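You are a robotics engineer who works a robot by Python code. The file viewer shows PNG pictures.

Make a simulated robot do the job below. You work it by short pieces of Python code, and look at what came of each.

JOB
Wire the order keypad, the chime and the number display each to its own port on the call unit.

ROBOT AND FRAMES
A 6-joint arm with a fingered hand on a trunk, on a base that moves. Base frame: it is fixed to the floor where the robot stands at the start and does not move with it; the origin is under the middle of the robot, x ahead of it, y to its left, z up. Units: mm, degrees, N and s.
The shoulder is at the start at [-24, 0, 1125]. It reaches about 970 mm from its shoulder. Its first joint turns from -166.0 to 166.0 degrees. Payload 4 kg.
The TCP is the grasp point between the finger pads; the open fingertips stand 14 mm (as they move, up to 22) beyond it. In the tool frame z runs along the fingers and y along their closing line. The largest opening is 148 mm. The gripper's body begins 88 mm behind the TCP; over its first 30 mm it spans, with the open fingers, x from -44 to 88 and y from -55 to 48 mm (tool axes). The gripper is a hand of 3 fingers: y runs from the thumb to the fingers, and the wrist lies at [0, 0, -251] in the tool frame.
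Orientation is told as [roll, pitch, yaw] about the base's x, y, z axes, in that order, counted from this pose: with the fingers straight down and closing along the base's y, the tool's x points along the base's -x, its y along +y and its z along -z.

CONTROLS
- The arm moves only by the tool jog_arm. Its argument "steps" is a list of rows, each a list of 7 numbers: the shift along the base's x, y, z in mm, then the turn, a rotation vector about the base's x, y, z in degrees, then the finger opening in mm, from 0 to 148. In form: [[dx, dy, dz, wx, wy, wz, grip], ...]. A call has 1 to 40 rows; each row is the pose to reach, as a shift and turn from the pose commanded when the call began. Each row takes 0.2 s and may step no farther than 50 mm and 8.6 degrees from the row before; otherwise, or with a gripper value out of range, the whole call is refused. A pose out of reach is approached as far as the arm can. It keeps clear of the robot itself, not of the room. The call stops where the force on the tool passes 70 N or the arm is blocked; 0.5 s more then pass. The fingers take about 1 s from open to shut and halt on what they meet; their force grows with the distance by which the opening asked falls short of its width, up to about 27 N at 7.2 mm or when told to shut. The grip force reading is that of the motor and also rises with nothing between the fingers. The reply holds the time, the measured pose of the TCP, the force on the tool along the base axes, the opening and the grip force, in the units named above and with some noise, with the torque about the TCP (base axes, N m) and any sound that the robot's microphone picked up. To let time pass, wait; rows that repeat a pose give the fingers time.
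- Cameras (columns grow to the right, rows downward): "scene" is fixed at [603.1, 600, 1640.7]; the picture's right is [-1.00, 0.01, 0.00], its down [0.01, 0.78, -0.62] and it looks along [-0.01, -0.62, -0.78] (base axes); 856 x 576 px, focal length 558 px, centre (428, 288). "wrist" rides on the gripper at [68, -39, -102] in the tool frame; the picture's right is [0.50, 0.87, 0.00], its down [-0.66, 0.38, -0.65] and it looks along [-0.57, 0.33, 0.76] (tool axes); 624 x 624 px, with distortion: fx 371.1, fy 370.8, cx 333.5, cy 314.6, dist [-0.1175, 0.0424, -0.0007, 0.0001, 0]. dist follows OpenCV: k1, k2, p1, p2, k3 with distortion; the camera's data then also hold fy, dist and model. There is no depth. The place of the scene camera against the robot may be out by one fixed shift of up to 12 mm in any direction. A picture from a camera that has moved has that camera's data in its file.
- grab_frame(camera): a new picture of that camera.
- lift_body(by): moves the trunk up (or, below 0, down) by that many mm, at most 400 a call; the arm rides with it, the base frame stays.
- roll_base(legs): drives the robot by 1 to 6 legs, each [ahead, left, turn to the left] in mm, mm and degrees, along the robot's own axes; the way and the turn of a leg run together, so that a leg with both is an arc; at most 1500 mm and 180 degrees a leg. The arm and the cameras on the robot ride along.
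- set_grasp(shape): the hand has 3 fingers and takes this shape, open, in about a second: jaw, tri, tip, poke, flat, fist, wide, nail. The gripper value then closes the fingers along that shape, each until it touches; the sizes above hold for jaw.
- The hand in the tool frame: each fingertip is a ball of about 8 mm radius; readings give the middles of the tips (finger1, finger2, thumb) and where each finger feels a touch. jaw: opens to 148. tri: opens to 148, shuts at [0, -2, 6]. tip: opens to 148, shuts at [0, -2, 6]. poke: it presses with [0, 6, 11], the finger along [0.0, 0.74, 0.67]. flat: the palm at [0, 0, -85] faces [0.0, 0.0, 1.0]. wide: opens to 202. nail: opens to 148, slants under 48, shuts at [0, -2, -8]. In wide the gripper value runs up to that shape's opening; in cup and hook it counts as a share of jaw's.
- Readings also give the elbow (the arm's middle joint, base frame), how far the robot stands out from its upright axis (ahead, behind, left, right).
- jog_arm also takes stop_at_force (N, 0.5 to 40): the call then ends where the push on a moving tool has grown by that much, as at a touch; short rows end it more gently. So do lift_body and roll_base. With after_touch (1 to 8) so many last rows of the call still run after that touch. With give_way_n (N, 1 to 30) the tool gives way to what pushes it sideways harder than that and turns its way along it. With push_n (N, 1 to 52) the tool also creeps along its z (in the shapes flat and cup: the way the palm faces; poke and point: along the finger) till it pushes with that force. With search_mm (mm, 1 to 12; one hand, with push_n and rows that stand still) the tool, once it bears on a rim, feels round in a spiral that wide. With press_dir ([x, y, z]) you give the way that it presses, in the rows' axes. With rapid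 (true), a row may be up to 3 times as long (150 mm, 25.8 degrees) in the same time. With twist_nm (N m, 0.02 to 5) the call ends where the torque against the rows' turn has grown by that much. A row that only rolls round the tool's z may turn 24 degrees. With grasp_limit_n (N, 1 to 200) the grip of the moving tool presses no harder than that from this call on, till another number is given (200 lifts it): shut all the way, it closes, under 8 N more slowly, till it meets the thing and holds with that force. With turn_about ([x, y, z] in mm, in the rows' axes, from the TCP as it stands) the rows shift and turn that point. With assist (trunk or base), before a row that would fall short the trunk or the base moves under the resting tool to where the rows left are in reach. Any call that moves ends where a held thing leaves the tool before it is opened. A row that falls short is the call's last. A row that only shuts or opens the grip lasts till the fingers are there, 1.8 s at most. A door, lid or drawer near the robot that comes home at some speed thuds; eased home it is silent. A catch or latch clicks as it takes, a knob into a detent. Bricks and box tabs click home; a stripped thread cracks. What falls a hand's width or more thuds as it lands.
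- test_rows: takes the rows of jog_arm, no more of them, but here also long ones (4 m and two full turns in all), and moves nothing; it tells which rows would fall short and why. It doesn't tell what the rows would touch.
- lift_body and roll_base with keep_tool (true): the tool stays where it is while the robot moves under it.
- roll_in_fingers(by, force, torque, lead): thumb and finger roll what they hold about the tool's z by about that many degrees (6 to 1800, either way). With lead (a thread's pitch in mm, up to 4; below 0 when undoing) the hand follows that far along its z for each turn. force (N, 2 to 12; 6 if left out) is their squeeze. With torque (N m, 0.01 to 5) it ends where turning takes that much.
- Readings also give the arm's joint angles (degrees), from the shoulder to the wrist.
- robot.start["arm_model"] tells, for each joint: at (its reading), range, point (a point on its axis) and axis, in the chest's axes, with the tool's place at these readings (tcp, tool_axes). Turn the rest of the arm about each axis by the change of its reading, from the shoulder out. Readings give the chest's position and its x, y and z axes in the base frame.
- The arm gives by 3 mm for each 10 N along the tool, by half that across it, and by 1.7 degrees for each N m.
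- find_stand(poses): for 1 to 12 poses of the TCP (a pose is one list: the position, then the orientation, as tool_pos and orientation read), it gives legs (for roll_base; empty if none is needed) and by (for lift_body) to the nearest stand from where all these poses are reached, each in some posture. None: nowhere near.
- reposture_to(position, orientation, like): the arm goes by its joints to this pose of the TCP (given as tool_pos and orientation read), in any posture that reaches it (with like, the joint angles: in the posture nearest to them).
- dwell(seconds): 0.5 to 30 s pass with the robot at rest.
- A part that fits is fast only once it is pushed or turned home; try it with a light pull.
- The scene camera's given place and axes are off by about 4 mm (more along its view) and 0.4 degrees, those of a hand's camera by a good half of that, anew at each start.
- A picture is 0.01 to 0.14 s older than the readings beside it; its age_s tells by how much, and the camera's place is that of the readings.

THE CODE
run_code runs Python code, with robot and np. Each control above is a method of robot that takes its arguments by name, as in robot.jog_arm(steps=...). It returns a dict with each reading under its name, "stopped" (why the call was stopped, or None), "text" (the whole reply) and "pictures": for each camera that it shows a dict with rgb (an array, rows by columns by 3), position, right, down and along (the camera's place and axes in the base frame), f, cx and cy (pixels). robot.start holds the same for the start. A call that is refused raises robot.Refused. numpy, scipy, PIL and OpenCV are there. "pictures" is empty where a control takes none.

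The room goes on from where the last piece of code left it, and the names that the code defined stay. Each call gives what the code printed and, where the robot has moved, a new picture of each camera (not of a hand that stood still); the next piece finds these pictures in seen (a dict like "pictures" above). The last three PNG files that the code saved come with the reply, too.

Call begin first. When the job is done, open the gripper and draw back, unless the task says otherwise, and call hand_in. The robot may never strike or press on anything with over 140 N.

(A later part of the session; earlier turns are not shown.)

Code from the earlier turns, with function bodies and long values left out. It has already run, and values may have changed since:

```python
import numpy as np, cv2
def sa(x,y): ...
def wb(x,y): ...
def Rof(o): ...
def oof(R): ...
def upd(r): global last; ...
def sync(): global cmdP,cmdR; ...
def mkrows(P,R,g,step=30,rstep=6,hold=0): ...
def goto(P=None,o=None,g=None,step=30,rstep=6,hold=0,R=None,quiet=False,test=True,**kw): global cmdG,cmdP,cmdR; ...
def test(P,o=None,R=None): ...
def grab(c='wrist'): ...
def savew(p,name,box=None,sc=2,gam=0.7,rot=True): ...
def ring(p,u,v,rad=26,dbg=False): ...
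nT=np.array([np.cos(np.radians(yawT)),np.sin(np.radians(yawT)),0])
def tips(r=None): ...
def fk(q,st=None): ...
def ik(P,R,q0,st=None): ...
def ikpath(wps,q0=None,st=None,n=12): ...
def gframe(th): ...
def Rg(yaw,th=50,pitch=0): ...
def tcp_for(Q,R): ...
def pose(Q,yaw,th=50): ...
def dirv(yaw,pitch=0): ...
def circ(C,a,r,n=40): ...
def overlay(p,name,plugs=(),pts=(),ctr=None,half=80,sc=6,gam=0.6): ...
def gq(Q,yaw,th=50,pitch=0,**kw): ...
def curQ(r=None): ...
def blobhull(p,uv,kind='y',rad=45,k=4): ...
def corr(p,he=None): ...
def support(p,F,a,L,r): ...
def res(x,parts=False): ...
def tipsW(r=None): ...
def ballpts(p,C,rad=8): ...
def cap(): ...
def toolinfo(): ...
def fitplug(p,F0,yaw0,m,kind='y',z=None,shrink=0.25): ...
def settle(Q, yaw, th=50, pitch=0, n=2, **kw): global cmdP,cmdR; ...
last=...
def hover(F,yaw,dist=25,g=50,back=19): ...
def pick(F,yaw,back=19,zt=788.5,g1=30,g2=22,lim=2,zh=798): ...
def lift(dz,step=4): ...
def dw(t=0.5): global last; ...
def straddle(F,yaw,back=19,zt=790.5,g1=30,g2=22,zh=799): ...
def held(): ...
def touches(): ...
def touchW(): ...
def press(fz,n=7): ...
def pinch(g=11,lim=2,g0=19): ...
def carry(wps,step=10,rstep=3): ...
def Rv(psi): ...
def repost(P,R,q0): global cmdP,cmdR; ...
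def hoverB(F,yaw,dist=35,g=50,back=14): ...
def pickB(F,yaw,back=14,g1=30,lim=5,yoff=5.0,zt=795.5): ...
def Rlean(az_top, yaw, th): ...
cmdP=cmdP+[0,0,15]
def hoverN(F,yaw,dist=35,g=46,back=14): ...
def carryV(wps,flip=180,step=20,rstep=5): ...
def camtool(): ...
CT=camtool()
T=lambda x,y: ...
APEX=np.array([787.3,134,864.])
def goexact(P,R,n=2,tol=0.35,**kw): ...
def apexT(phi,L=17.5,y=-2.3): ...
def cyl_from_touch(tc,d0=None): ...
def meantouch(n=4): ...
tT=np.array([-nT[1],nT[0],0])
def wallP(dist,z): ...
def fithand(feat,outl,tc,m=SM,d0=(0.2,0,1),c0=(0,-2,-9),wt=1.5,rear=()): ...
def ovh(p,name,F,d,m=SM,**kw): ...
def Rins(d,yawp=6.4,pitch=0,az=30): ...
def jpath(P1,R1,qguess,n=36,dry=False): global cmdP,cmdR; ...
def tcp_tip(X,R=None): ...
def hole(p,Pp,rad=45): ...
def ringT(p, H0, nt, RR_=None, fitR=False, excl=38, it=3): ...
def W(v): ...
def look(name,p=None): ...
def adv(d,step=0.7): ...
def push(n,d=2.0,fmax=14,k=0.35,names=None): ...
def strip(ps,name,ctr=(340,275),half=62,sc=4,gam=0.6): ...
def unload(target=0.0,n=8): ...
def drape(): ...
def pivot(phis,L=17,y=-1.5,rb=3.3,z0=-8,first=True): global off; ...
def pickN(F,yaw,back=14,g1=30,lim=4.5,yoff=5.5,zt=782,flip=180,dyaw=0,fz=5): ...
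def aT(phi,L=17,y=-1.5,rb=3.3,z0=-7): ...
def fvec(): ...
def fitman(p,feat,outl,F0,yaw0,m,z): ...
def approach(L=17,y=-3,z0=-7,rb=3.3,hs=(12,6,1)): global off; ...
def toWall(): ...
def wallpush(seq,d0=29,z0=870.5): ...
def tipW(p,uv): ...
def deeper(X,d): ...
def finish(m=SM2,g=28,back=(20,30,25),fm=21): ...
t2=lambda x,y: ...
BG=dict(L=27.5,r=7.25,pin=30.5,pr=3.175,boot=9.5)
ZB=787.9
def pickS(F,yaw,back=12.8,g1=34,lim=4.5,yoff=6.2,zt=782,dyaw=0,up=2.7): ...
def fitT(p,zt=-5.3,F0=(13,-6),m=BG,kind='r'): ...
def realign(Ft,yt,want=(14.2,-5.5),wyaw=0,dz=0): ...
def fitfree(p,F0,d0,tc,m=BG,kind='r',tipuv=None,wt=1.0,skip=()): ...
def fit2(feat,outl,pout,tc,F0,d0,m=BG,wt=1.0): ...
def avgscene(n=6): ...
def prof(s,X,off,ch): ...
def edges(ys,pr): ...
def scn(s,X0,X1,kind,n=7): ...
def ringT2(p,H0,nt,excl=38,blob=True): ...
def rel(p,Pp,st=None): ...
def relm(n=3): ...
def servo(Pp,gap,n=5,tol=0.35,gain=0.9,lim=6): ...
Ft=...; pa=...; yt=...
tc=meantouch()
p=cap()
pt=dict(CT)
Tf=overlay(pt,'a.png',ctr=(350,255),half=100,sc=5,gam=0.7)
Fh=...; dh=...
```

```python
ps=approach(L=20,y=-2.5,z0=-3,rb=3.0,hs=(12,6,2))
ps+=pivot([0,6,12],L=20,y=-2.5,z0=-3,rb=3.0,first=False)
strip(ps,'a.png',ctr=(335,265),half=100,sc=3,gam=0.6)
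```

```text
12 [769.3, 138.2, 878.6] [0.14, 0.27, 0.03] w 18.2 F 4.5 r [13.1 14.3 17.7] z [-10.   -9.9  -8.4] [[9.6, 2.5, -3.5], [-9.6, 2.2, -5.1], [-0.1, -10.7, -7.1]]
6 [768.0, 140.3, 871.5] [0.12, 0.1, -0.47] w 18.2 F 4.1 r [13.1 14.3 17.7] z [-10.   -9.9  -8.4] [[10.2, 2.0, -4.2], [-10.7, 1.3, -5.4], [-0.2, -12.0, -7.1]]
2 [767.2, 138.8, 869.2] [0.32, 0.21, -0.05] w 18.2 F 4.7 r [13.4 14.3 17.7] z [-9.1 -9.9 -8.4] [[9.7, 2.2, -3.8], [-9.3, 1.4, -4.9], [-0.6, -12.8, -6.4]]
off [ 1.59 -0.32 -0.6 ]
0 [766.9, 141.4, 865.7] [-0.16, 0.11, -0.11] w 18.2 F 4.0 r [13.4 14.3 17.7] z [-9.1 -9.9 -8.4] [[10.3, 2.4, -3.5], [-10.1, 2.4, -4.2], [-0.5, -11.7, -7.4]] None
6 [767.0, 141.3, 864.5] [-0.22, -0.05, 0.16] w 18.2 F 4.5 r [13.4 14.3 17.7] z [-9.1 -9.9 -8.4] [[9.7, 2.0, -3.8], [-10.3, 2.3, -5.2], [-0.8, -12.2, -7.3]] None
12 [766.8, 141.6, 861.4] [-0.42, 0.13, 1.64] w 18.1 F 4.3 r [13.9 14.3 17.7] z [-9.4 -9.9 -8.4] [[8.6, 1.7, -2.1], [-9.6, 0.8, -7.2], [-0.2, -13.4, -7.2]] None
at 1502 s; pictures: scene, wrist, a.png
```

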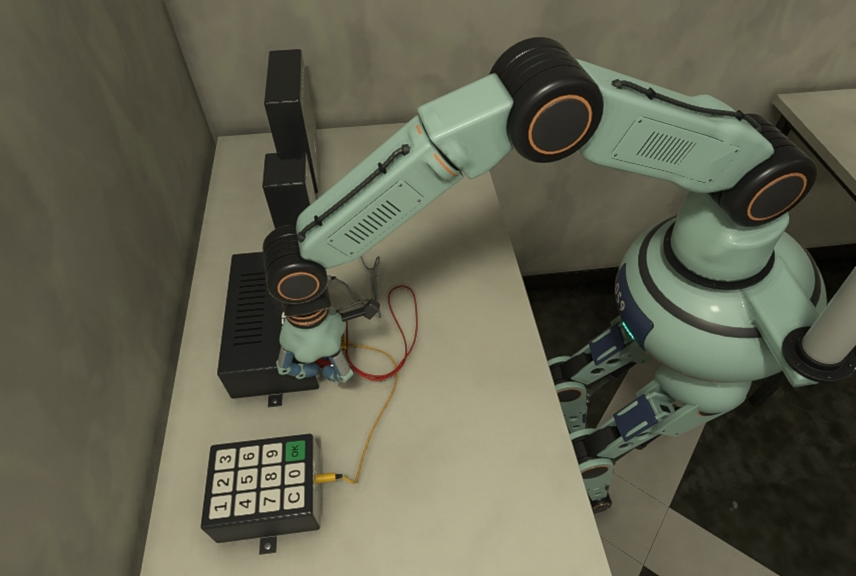

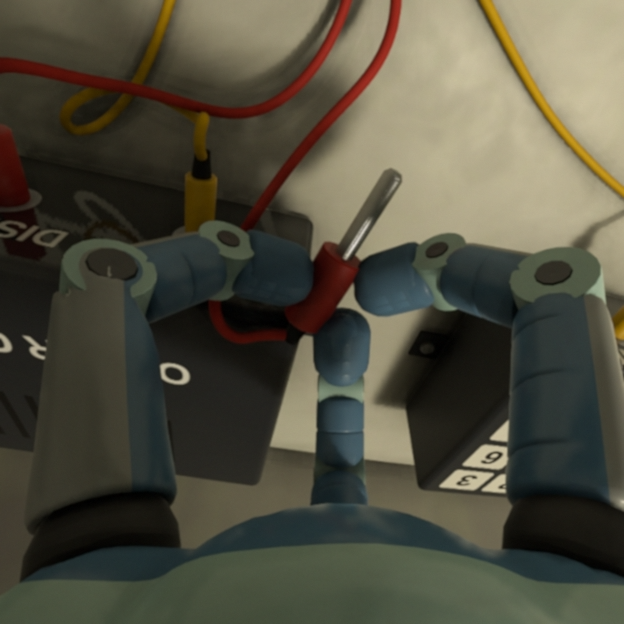

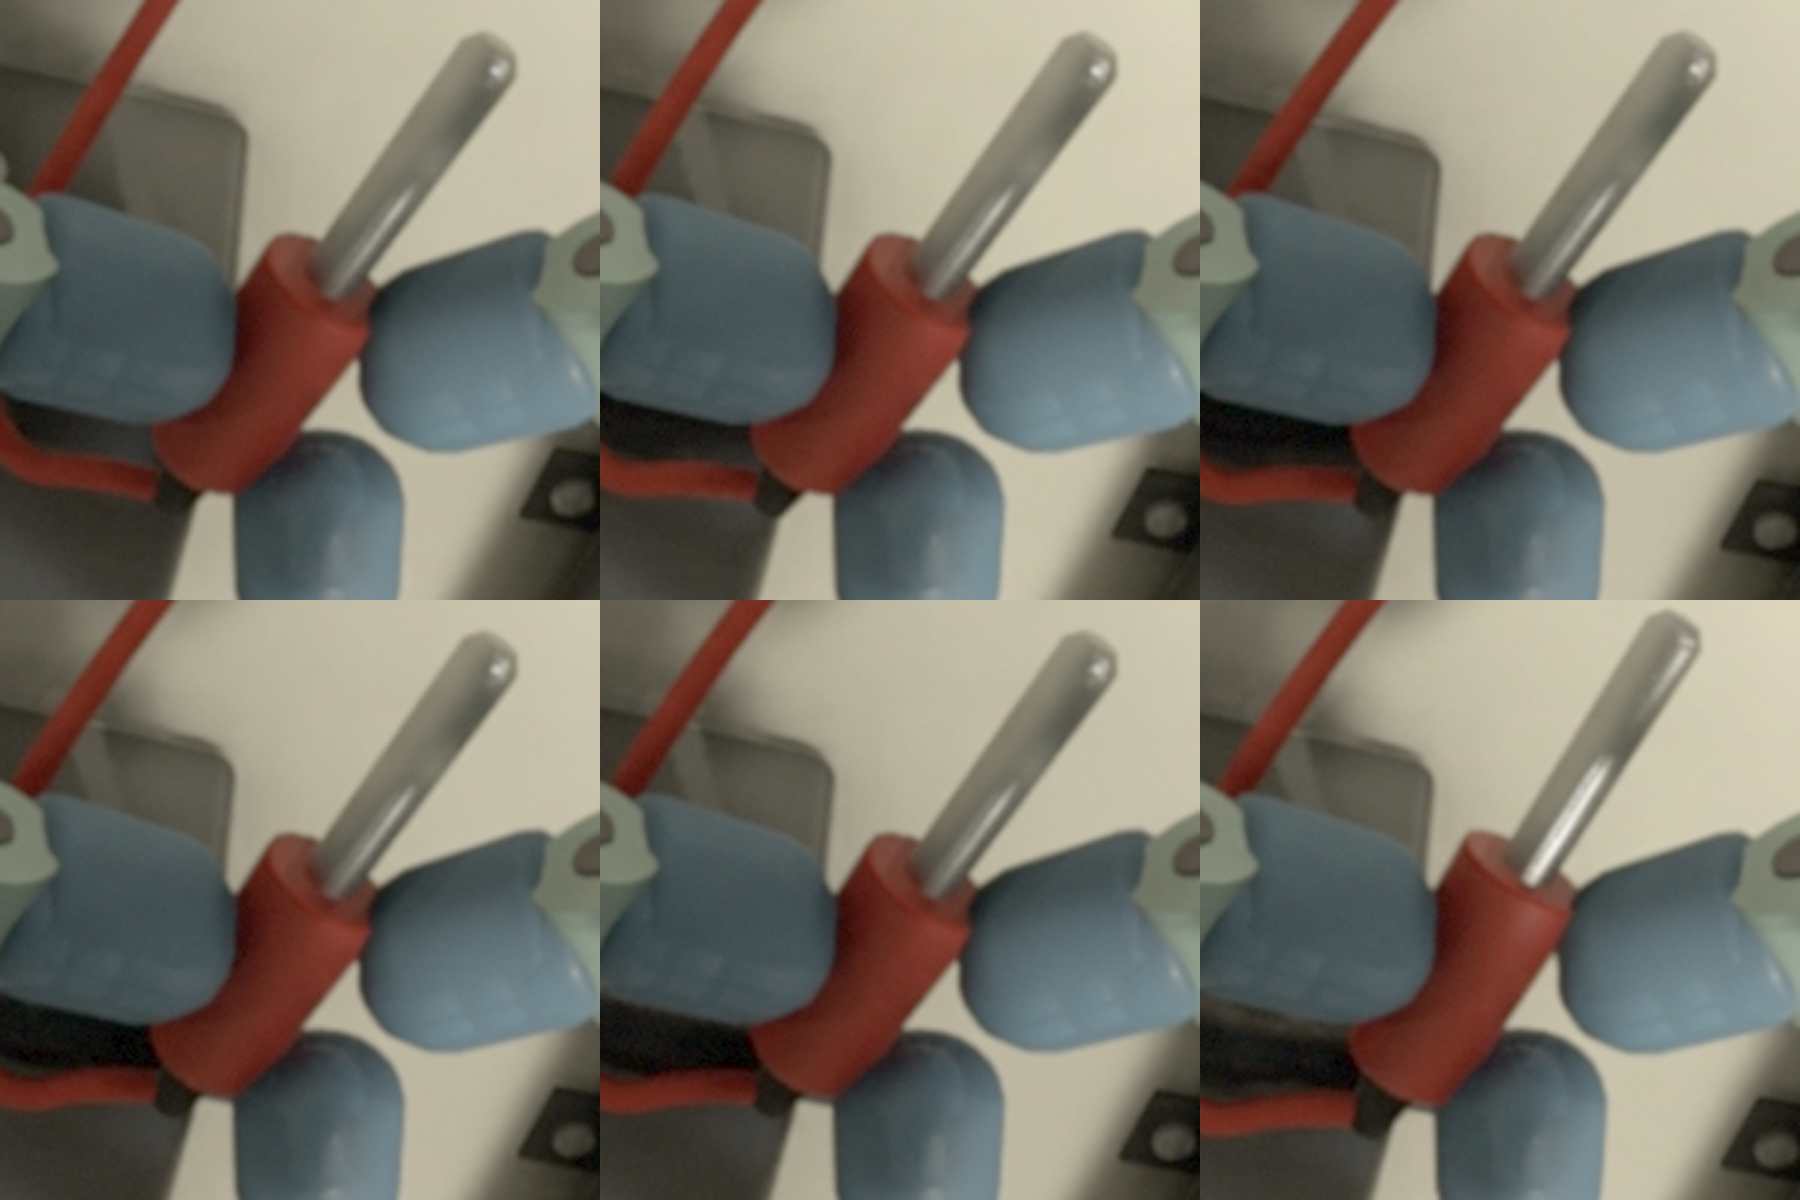

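```python
ps=pivot([17,23,29,35],L=20,y=-0.8,z0=-3,rb=3.0,first=False)
strip(ps,'a.png',ctr=(340,255),half=110,sc=2.7,gam=0.6)
```

```text
17 [767.9, 139.2, 859.6] [-0.56, 0.82, 1.54] w 17.9 F 4.7 r [13.1 12.6 17.7] z [ -8.5 -10.7  -8.4] [[8.0, 1.7, -2.8], [-9.7, 2.5, -8.5], [-0.8, -11.0, -6.5]] None
23 [767.2, 139.9, 857.8] [-0.68, 0.23, -0.01] w 13.9 F 4.2 r [11.3 12.5 17.2] z [-9.6 -9.  -8. ] [None, [-8.4, 1.7, -3.4], [-3.4, -12.2, -3.2]] None
29 [768.3, 138.7, 855.1] [-0.61, -0.07, 0.35] w 13.5 F 4.9 r [11.3 11.9 15.5] z [-9.6 -9.3 -8.2] [None, [-8.2, 1.9, -3.8], [-4.0, -10.7, -3.0]] None
35 [769.2, 139.3, 853.4] [-0.93, 0.08, 0.68] w 13.4 F 4.2 r [11.3 12.1 15.5] z [-9.6 -9.8 -8.2] [None, [-6.6, 3.2, -3.4], [-3.2, -11.9, -4.1]] None
at 1506 s; pictures: scene, wrist, a.png
```

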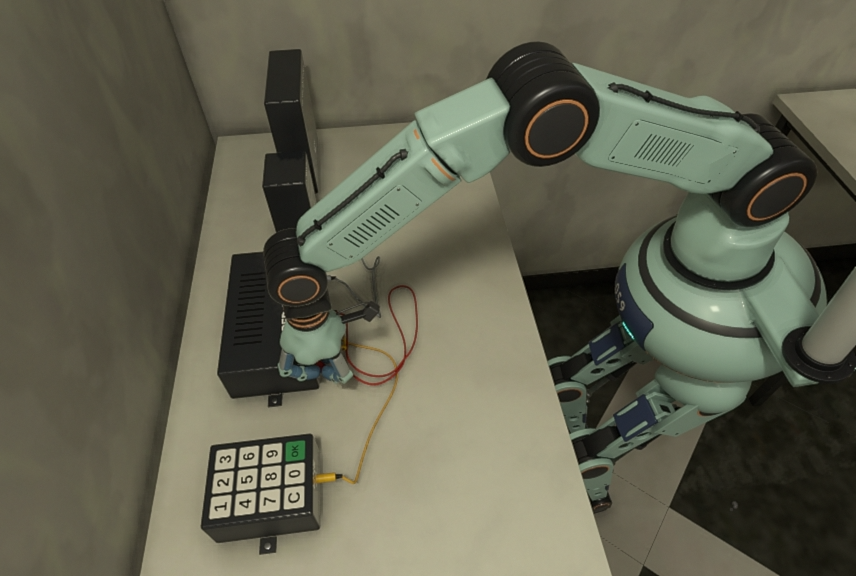

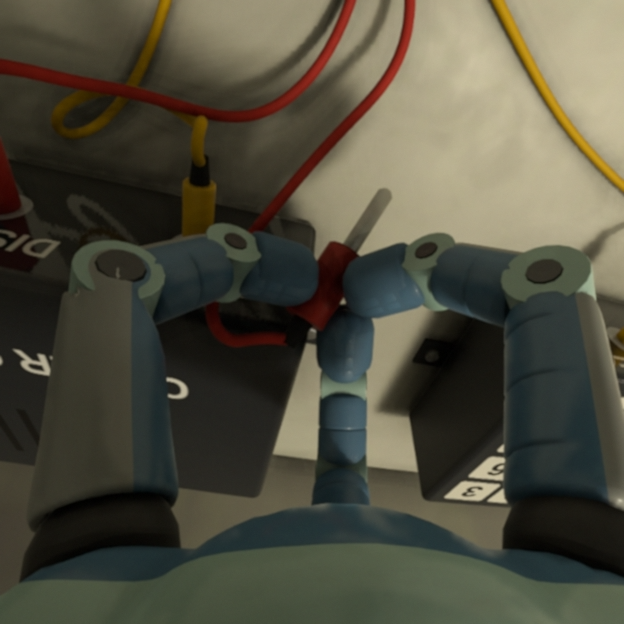

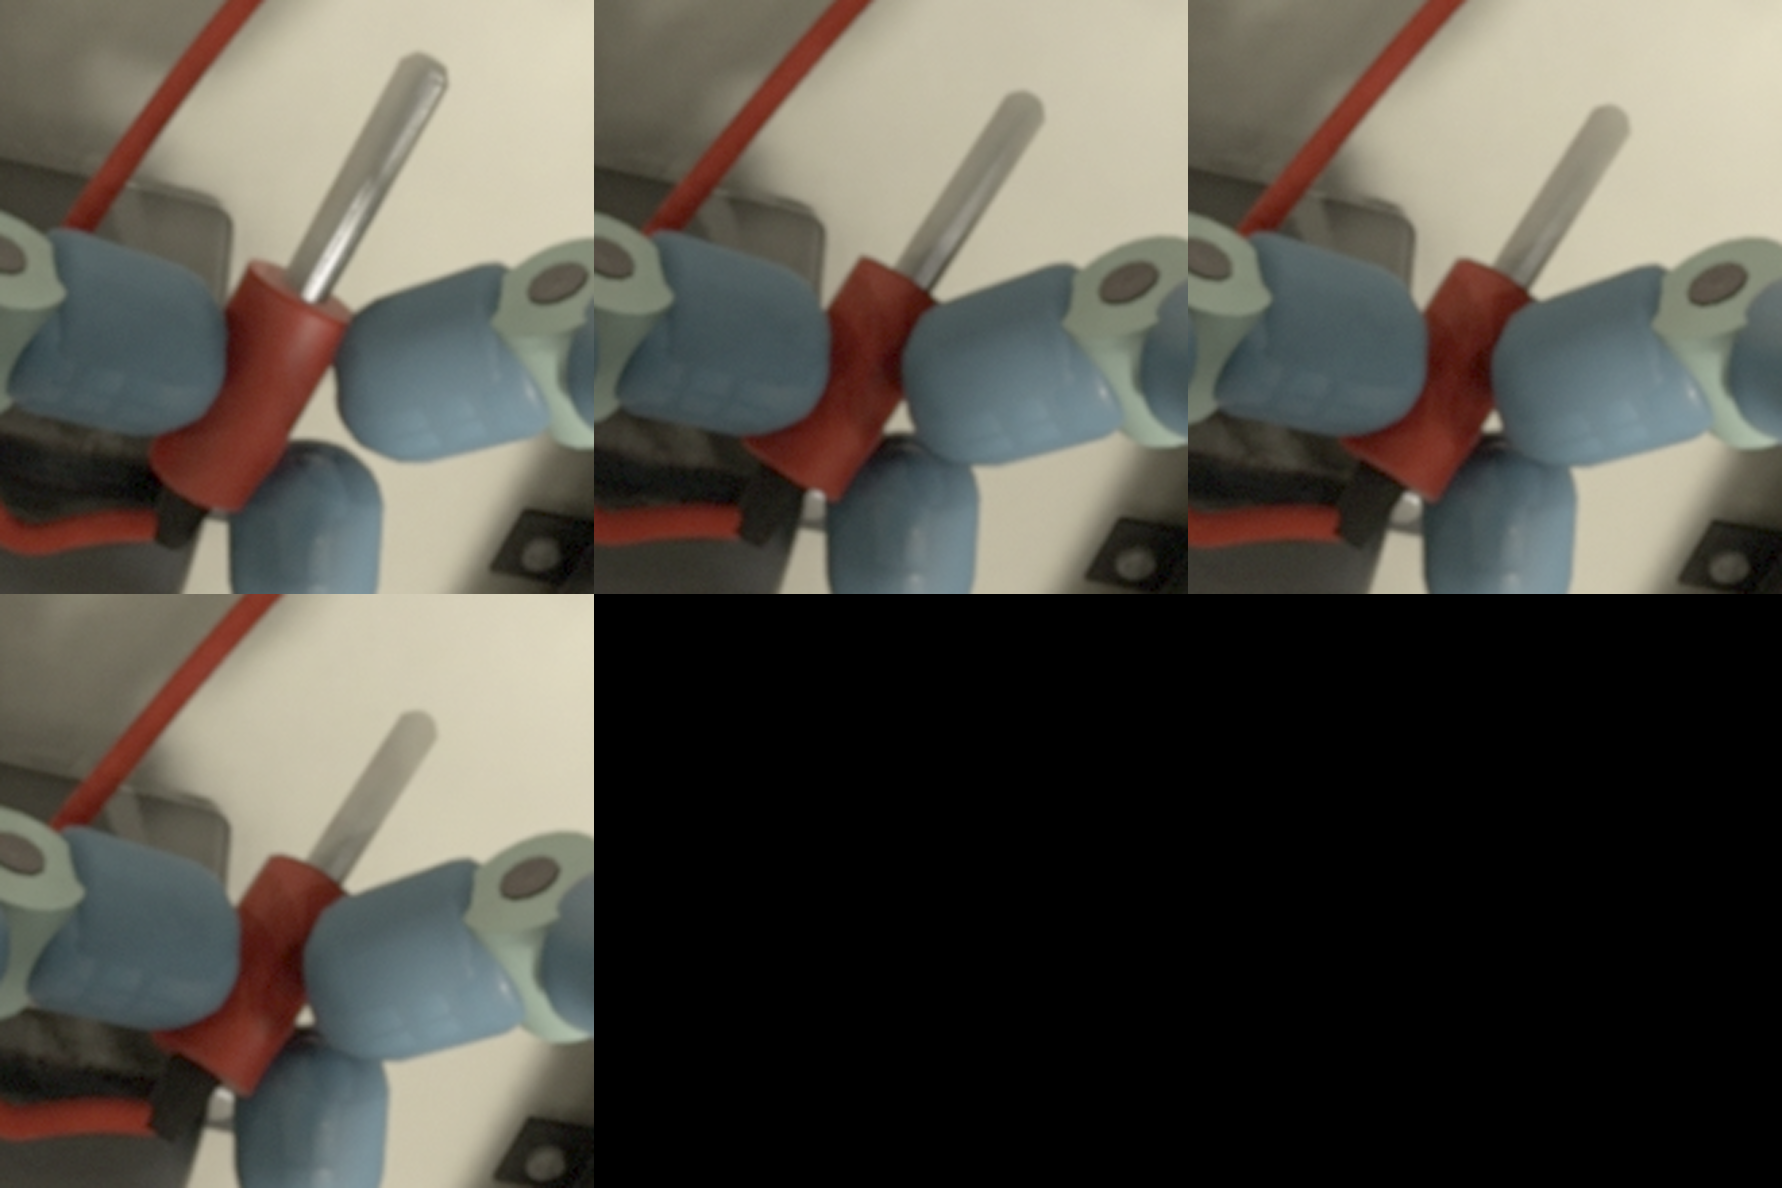

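```python
L_=[]
for i in range(4):
    dw(0.5);L_.append(touches())
print(L_,tips(),last['fingertips'],last['mean force'])
tc=[None]+[np.mean([l[k] for l in L_],0) for k in (1,2)]
p=cap();pt=dict(CT);pt['rgb']=p['rgb']
Tf=overlay(pt,'a.png',ctr=(335,270),half=100,sc=5,gam=0.5)
R=Rof(last['orientation']);print('apex tool',R.T@(APEX-np.array(last['tool_pos'])),R.T@nT,R.T@tT)
```

```text
[[None, [-6.9, 2.1, -4.2], [-3.1, -10.8, -4.1]], [None, [-6.6, 1.5, -4.2], [-3.3, -11.5, -4.5]], [None, [-6.9, 1.8, -4.1], [-2.7, -11.1, -4.2]], [None, [-6.6, 1.7, -4.4], [-3.2, -10.6, -4.4]]] w 13.4 F 4.3 r [11.3 12.1 15.5] z [-9.6 -9.8 -8.2] [[9.7, 5.8, -9.6], [-9.1, 8.0, -9.8], [-0.4, -15.5, -8.2]] [-0.57, 0.28, 0.67]
apex tool [-18.81  -2.45 -12.74] [-0.96  0.26  0.01] [ 0.26  0.97 -0.  ]
at 1508 s; pictures: scene, wrist, a.png
```

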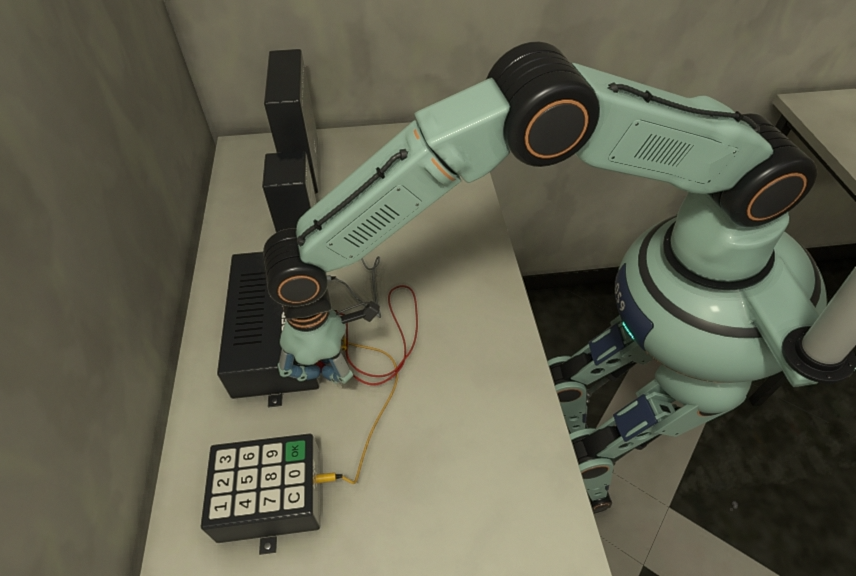

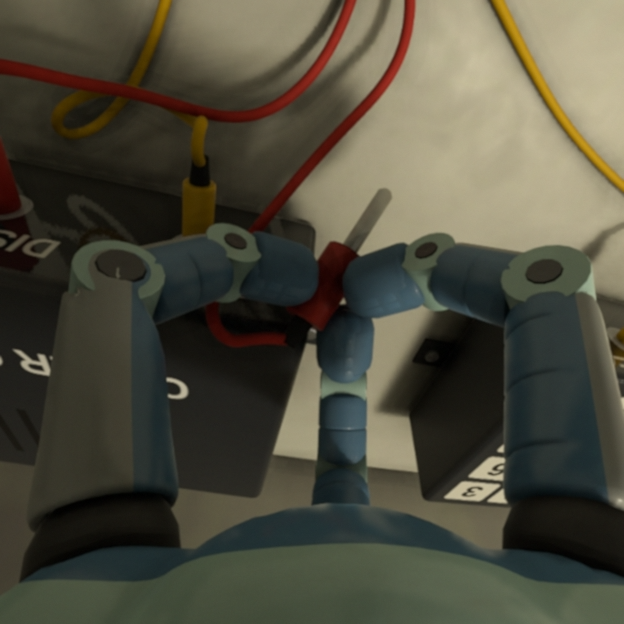

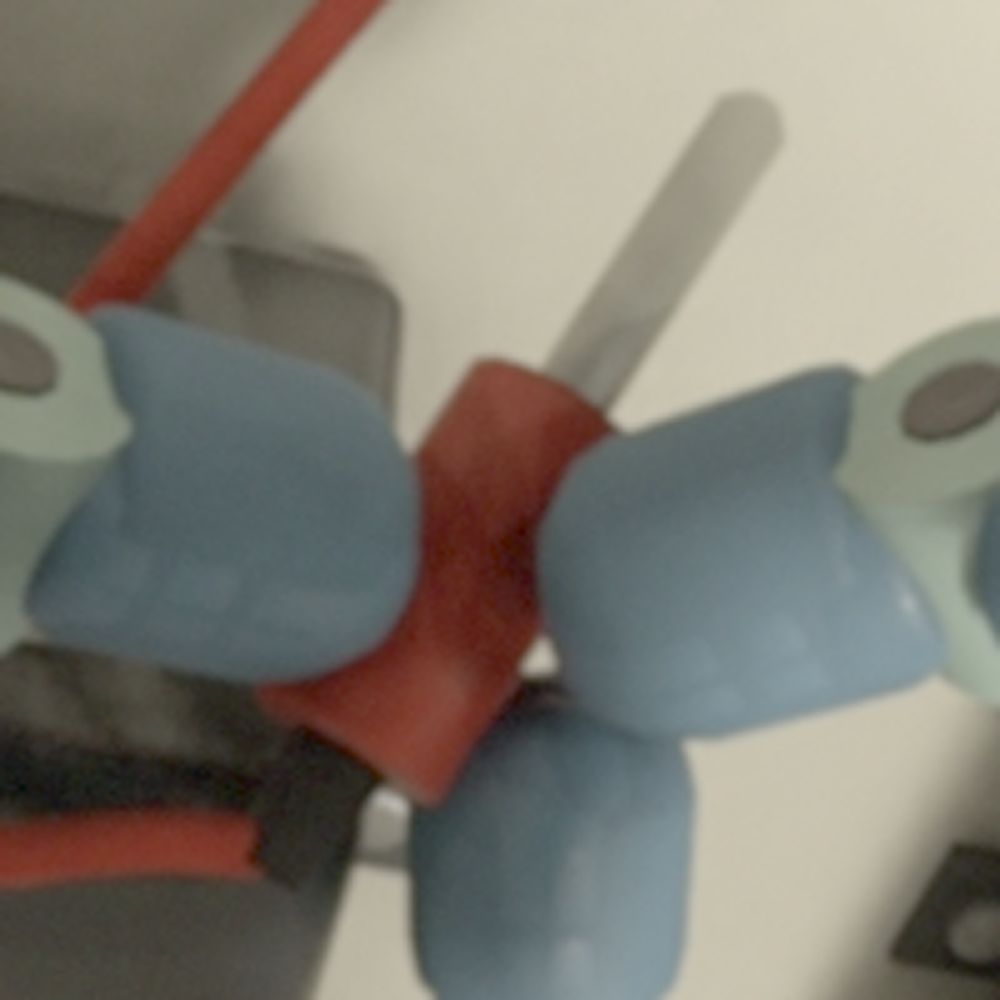

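```python
Fh,dh=fit2([(-27.4,Tf(745,128),1),(27.5,Tf(345,750),1),(37,Tf(272,872),0.3)],[Tf(*u) for u in [(478,363),(420,455),(255,690),(432,805),(520,680),(560,382)]],[Tf(*u) for u in [(707,120),(772,160),(632,240),(697,280),(560,352),(622,395)]],tc,np.array([6,-3,10.]),np.array([.7,0.1,.7]),wt=1.5)
Aw=R.T@(APEX-np.array(last['tool_pos']))
ovh(p,'b.png',Fh,dh,BG,ctr=(335,270),half=100,sc=5,gam=0.5,pts=[Fh-dh*27.5,Fh-dh*37,Aw,Aw+[0,0,30],Aw+[0,0,80],Aw+R.T@nT*30])
print(Fh-dh*27.5,Fh-dh*37)
def sta(b):
    b=np.array(b);s=(Fh-b)@dh;v=b-(Fh-s*dh);return round(s,1),v.round(1),np.linalg.norm(v).round(1)
for b in last['fingertips']+[Aw]:print(sta(b))
```

```text
F [ 7.88 -0.01  9.43] tip [28.47  6.19 31.06] d [0.68 0.2  0.71] tilt 44.8 az 17 res [ 0.1  1.2  0.5 -0.2 -0.1 -0.2 -0.6 -1.5  0.2 -0.7  0.1 -0.7 -1.1 -2.  -2.6 -2.  -2.9 -2.3 -2.   0.2]
stations [None, 19.2, 19.4]
[-10.69  -5.59 -10.07] [-17.1   -7.52 -16.81]
(np.float64(11.1), array([  9.3,   8.1, -11.2]), np.float64(16.6))
(np.float64(23.5), array([-1.1, 12.8, -2.6]), np.float64(13.1))
(np.float64(21.2), array([  6.1, -11.2,  -2.6]), np.float64(13.0))
(np.float64(34.2), array([-3.6,  4.5,  2.1]), np.float64(6.1))
at 1508 s; pictures: b.png
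```

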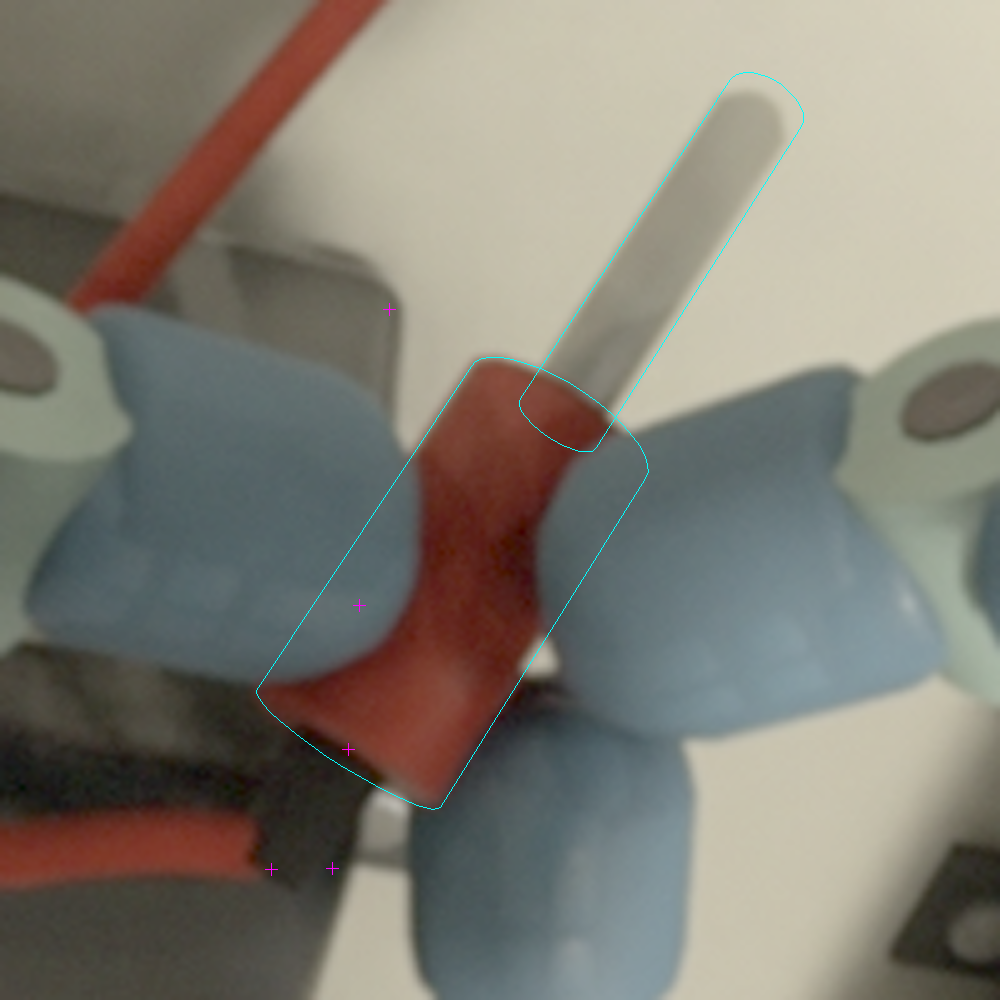

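```python
def nud(dn,dt=0,dz=0):
    goto(cmdP+W([dn,dt,dz]),step=0.8,hold=3,quiet=True)
    R=Rof(last['orientation']);A=R.T@(APEX-np.array(last['tool_pos']))
    print('apex',A.round(1),'F',fvec(),tips(),touches(),last['stopped']);return cap()
ps=[]
for a in [(1.5,-0.3,-0.8),(1.5,-0.3,-0.8),(1.5,-0.3,-0.5)]:
    ps.append(nud(*a))
    if not held() or np.linalg.norm(fvec())>5:break
strip(ps,'a.png',ctr=(335,270),half=100,sc=3,gam=0.5)
```

```text
apex [-18.5  -2.2 -13.2] F [-2.46  0.    0.3 ] w 13.4 F 4.4 r [11.3 12.1 15.5] z [-9.6 -9.8 -8.2] [None, [-7.3, 2.0, -5.0], [-3.5, -11.4, -4.5]] None
apex [-17.1  -2.2 -13.3] F [-5.65  0.78  0.86] w 13.4 F 4.4 r [11.3 10.5 16.7] z [ -9.6 -10.5  -6.5] [None, [-7.3, 1.8, -5.9], [-2.8, -11.7, -6.2]] None
at 1511 s; pictures: scene, wrist, a.png
```

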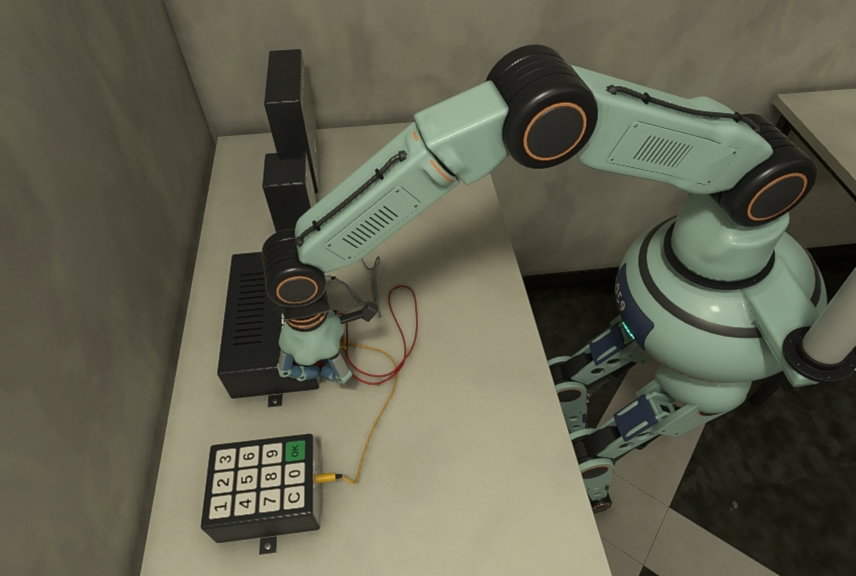

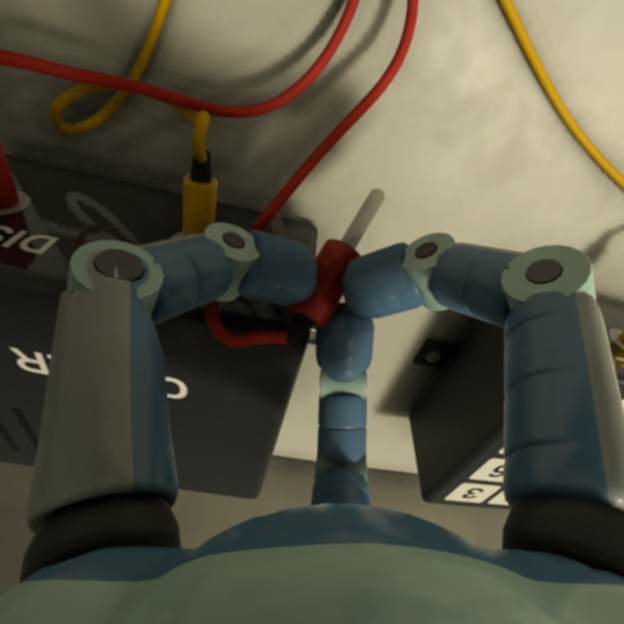

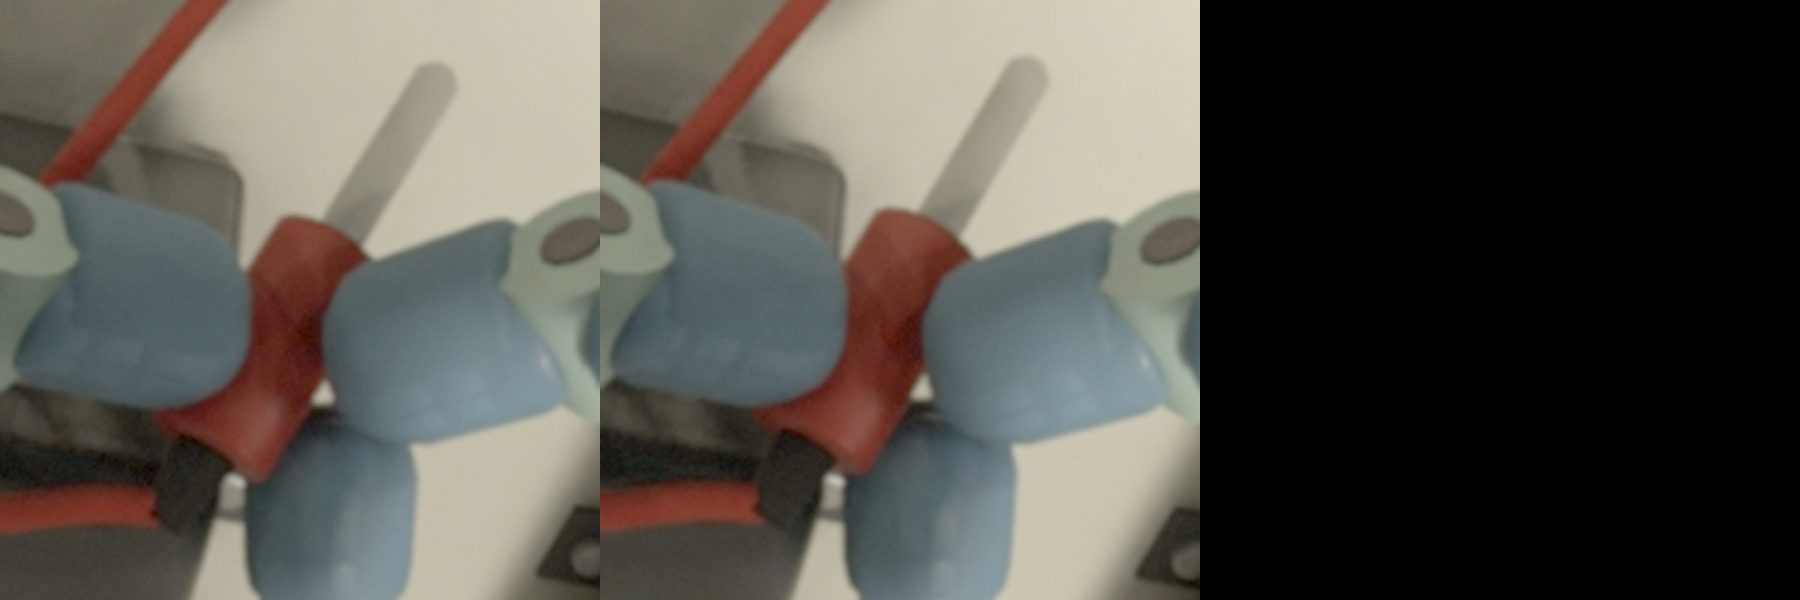

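```python
ps=ps[-1:]
for a in [(1.2,-0.2,-0.5)]*3:
    ps.append(nud(*a))
    if not held() or np.linalg.norm(fvec())>9 or touches()[0] is not None:break
strip(ps,'a.png',ctr=(335,270),half=100,sc=3,gam=0.5)
```

```text
apex [-16.9  -2.  -13.4] F [-8.17  0.53  1.27] w 13.9 F 4.0 r [11.3 10.3 16.9] z [-9.6 -9.2 -7.9] [None, [-6.7, 1.1, -6.8], [-1.8, -11.9, -6.1]] None
apex [-14.5  -2.3 -14.8] F [-5.04  0.16  0.51] w 14.3 F 4.5 r [11.3 11.9 16.9] z [-9.6 -9.5 -7.9] [[7.0, -1.1, -1.5], [-8.2, 0.9, -8.9], [-0.8, -13.3, -6.6]] None
at 1513 s; pictures: scene, wrist, a.png
```

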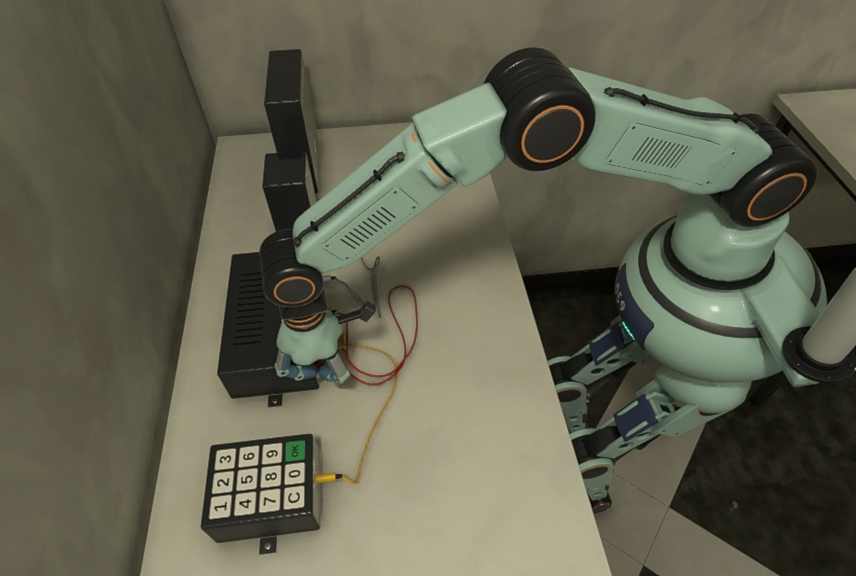

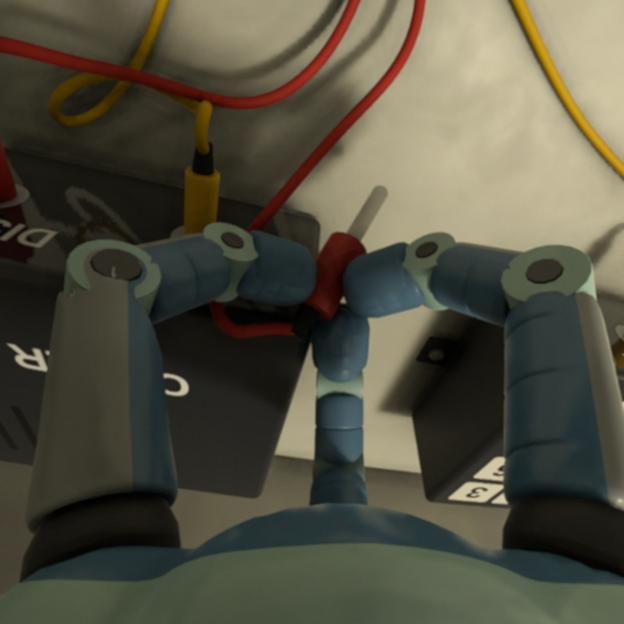

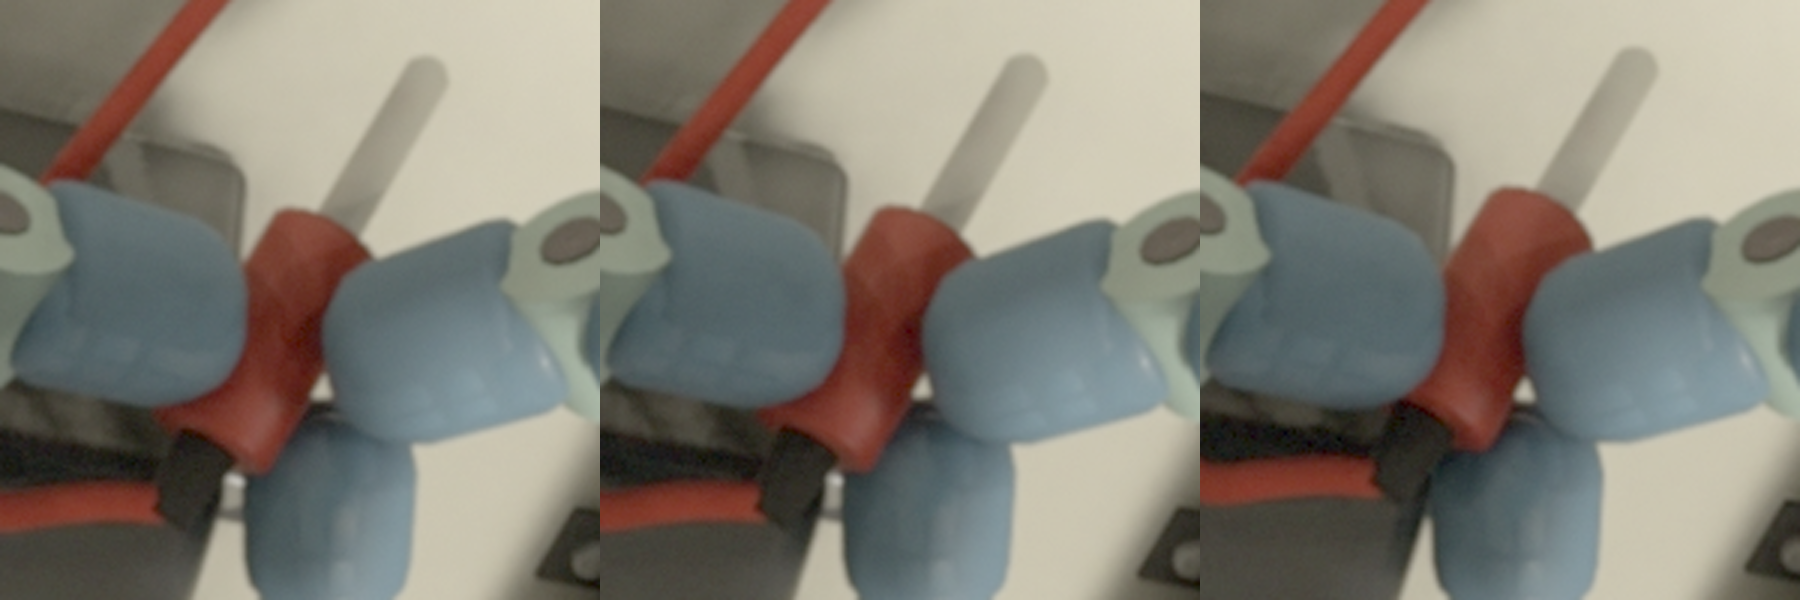

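```python
ps=ps[-1:]
for a in [(-1.5,0,0.3),(-1.5,0,0.3),(-2,0.3,0.5),(-3,0.5,1)]:
    ps.append(nud(*a))
    if not held() or any(t is None for t in touches()):break
tc=meantouch();print(tc,tips(),last['fingertips'])
p=cap();pt=dict(CT);pt['rgb']=p['rgb']
strip(ps+[p],'a.png',ctr=(335,270),half=100,sc=3,gam=0.5)
Tf=overlay(pt,'b.png',ctr=(340,265),half=100,sc=5,gam=0.5)
```

```text
apex [-15.   -2.2 -14.6] F [-2.26  0.23  0.14] w 14.3 F 4.4 r [11.3 12.1 16.9] z [ -9.6 -10.2  -7.9] [[6.6, -0.7, -3.2], [-8.0, 0.5, -10.2], [-2.3, -13.6, -6.9]] None
apex [-16.3  -0.5 -13.5] F [-0.06  0.17  0.2 ] w 13.5 F 4.7 r [10.7 11.8 16.9] z [-10.6  -8.8  -7.9] [[5.9, -0.8, -2.8], [-8.1, 0.9, -8.0], [-2.2, -11.9, -5.8]] None
apex [-17.1  -2.2 -15.4] F [-0.04  0.1  -0.29] w 13.6 F 4.1 r [11.9 12.  16.9] z [-10.3 -10.1  -7.9] [[7.5, -0.9, -2.7], [-8.7, 1.2, -7.0], [-2.0, -12.2, -5.4]] None
apex [-20.7  -0.9 -13.1] F [ 0.17 -0.02 -0.11] w 13.7 F 4.5 r [10.5 11.3 15.5] z [-9.5 -9.9 -7.9] [[5.7, -0.3, -2.3], [-6.3, 1.6, -6.1], [-2.2, -12.0, -6.6]] None
[[  5.88   0.27  -1.77]
 [ -7.2    1.83  -7.03]
 [ -1.5  -11.8   -7.38]] w 13.6 F 4.4 r [11.4 11.3 15.5] z [-10.4  -9.9  -7.9] [[8.5, 7.6, -10.4], [-8.5, 7.4, -9.9], [0.4, -15.5, -7.9]]
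at 1520 s; pictures: scene, wrist, a.png, b.png
```

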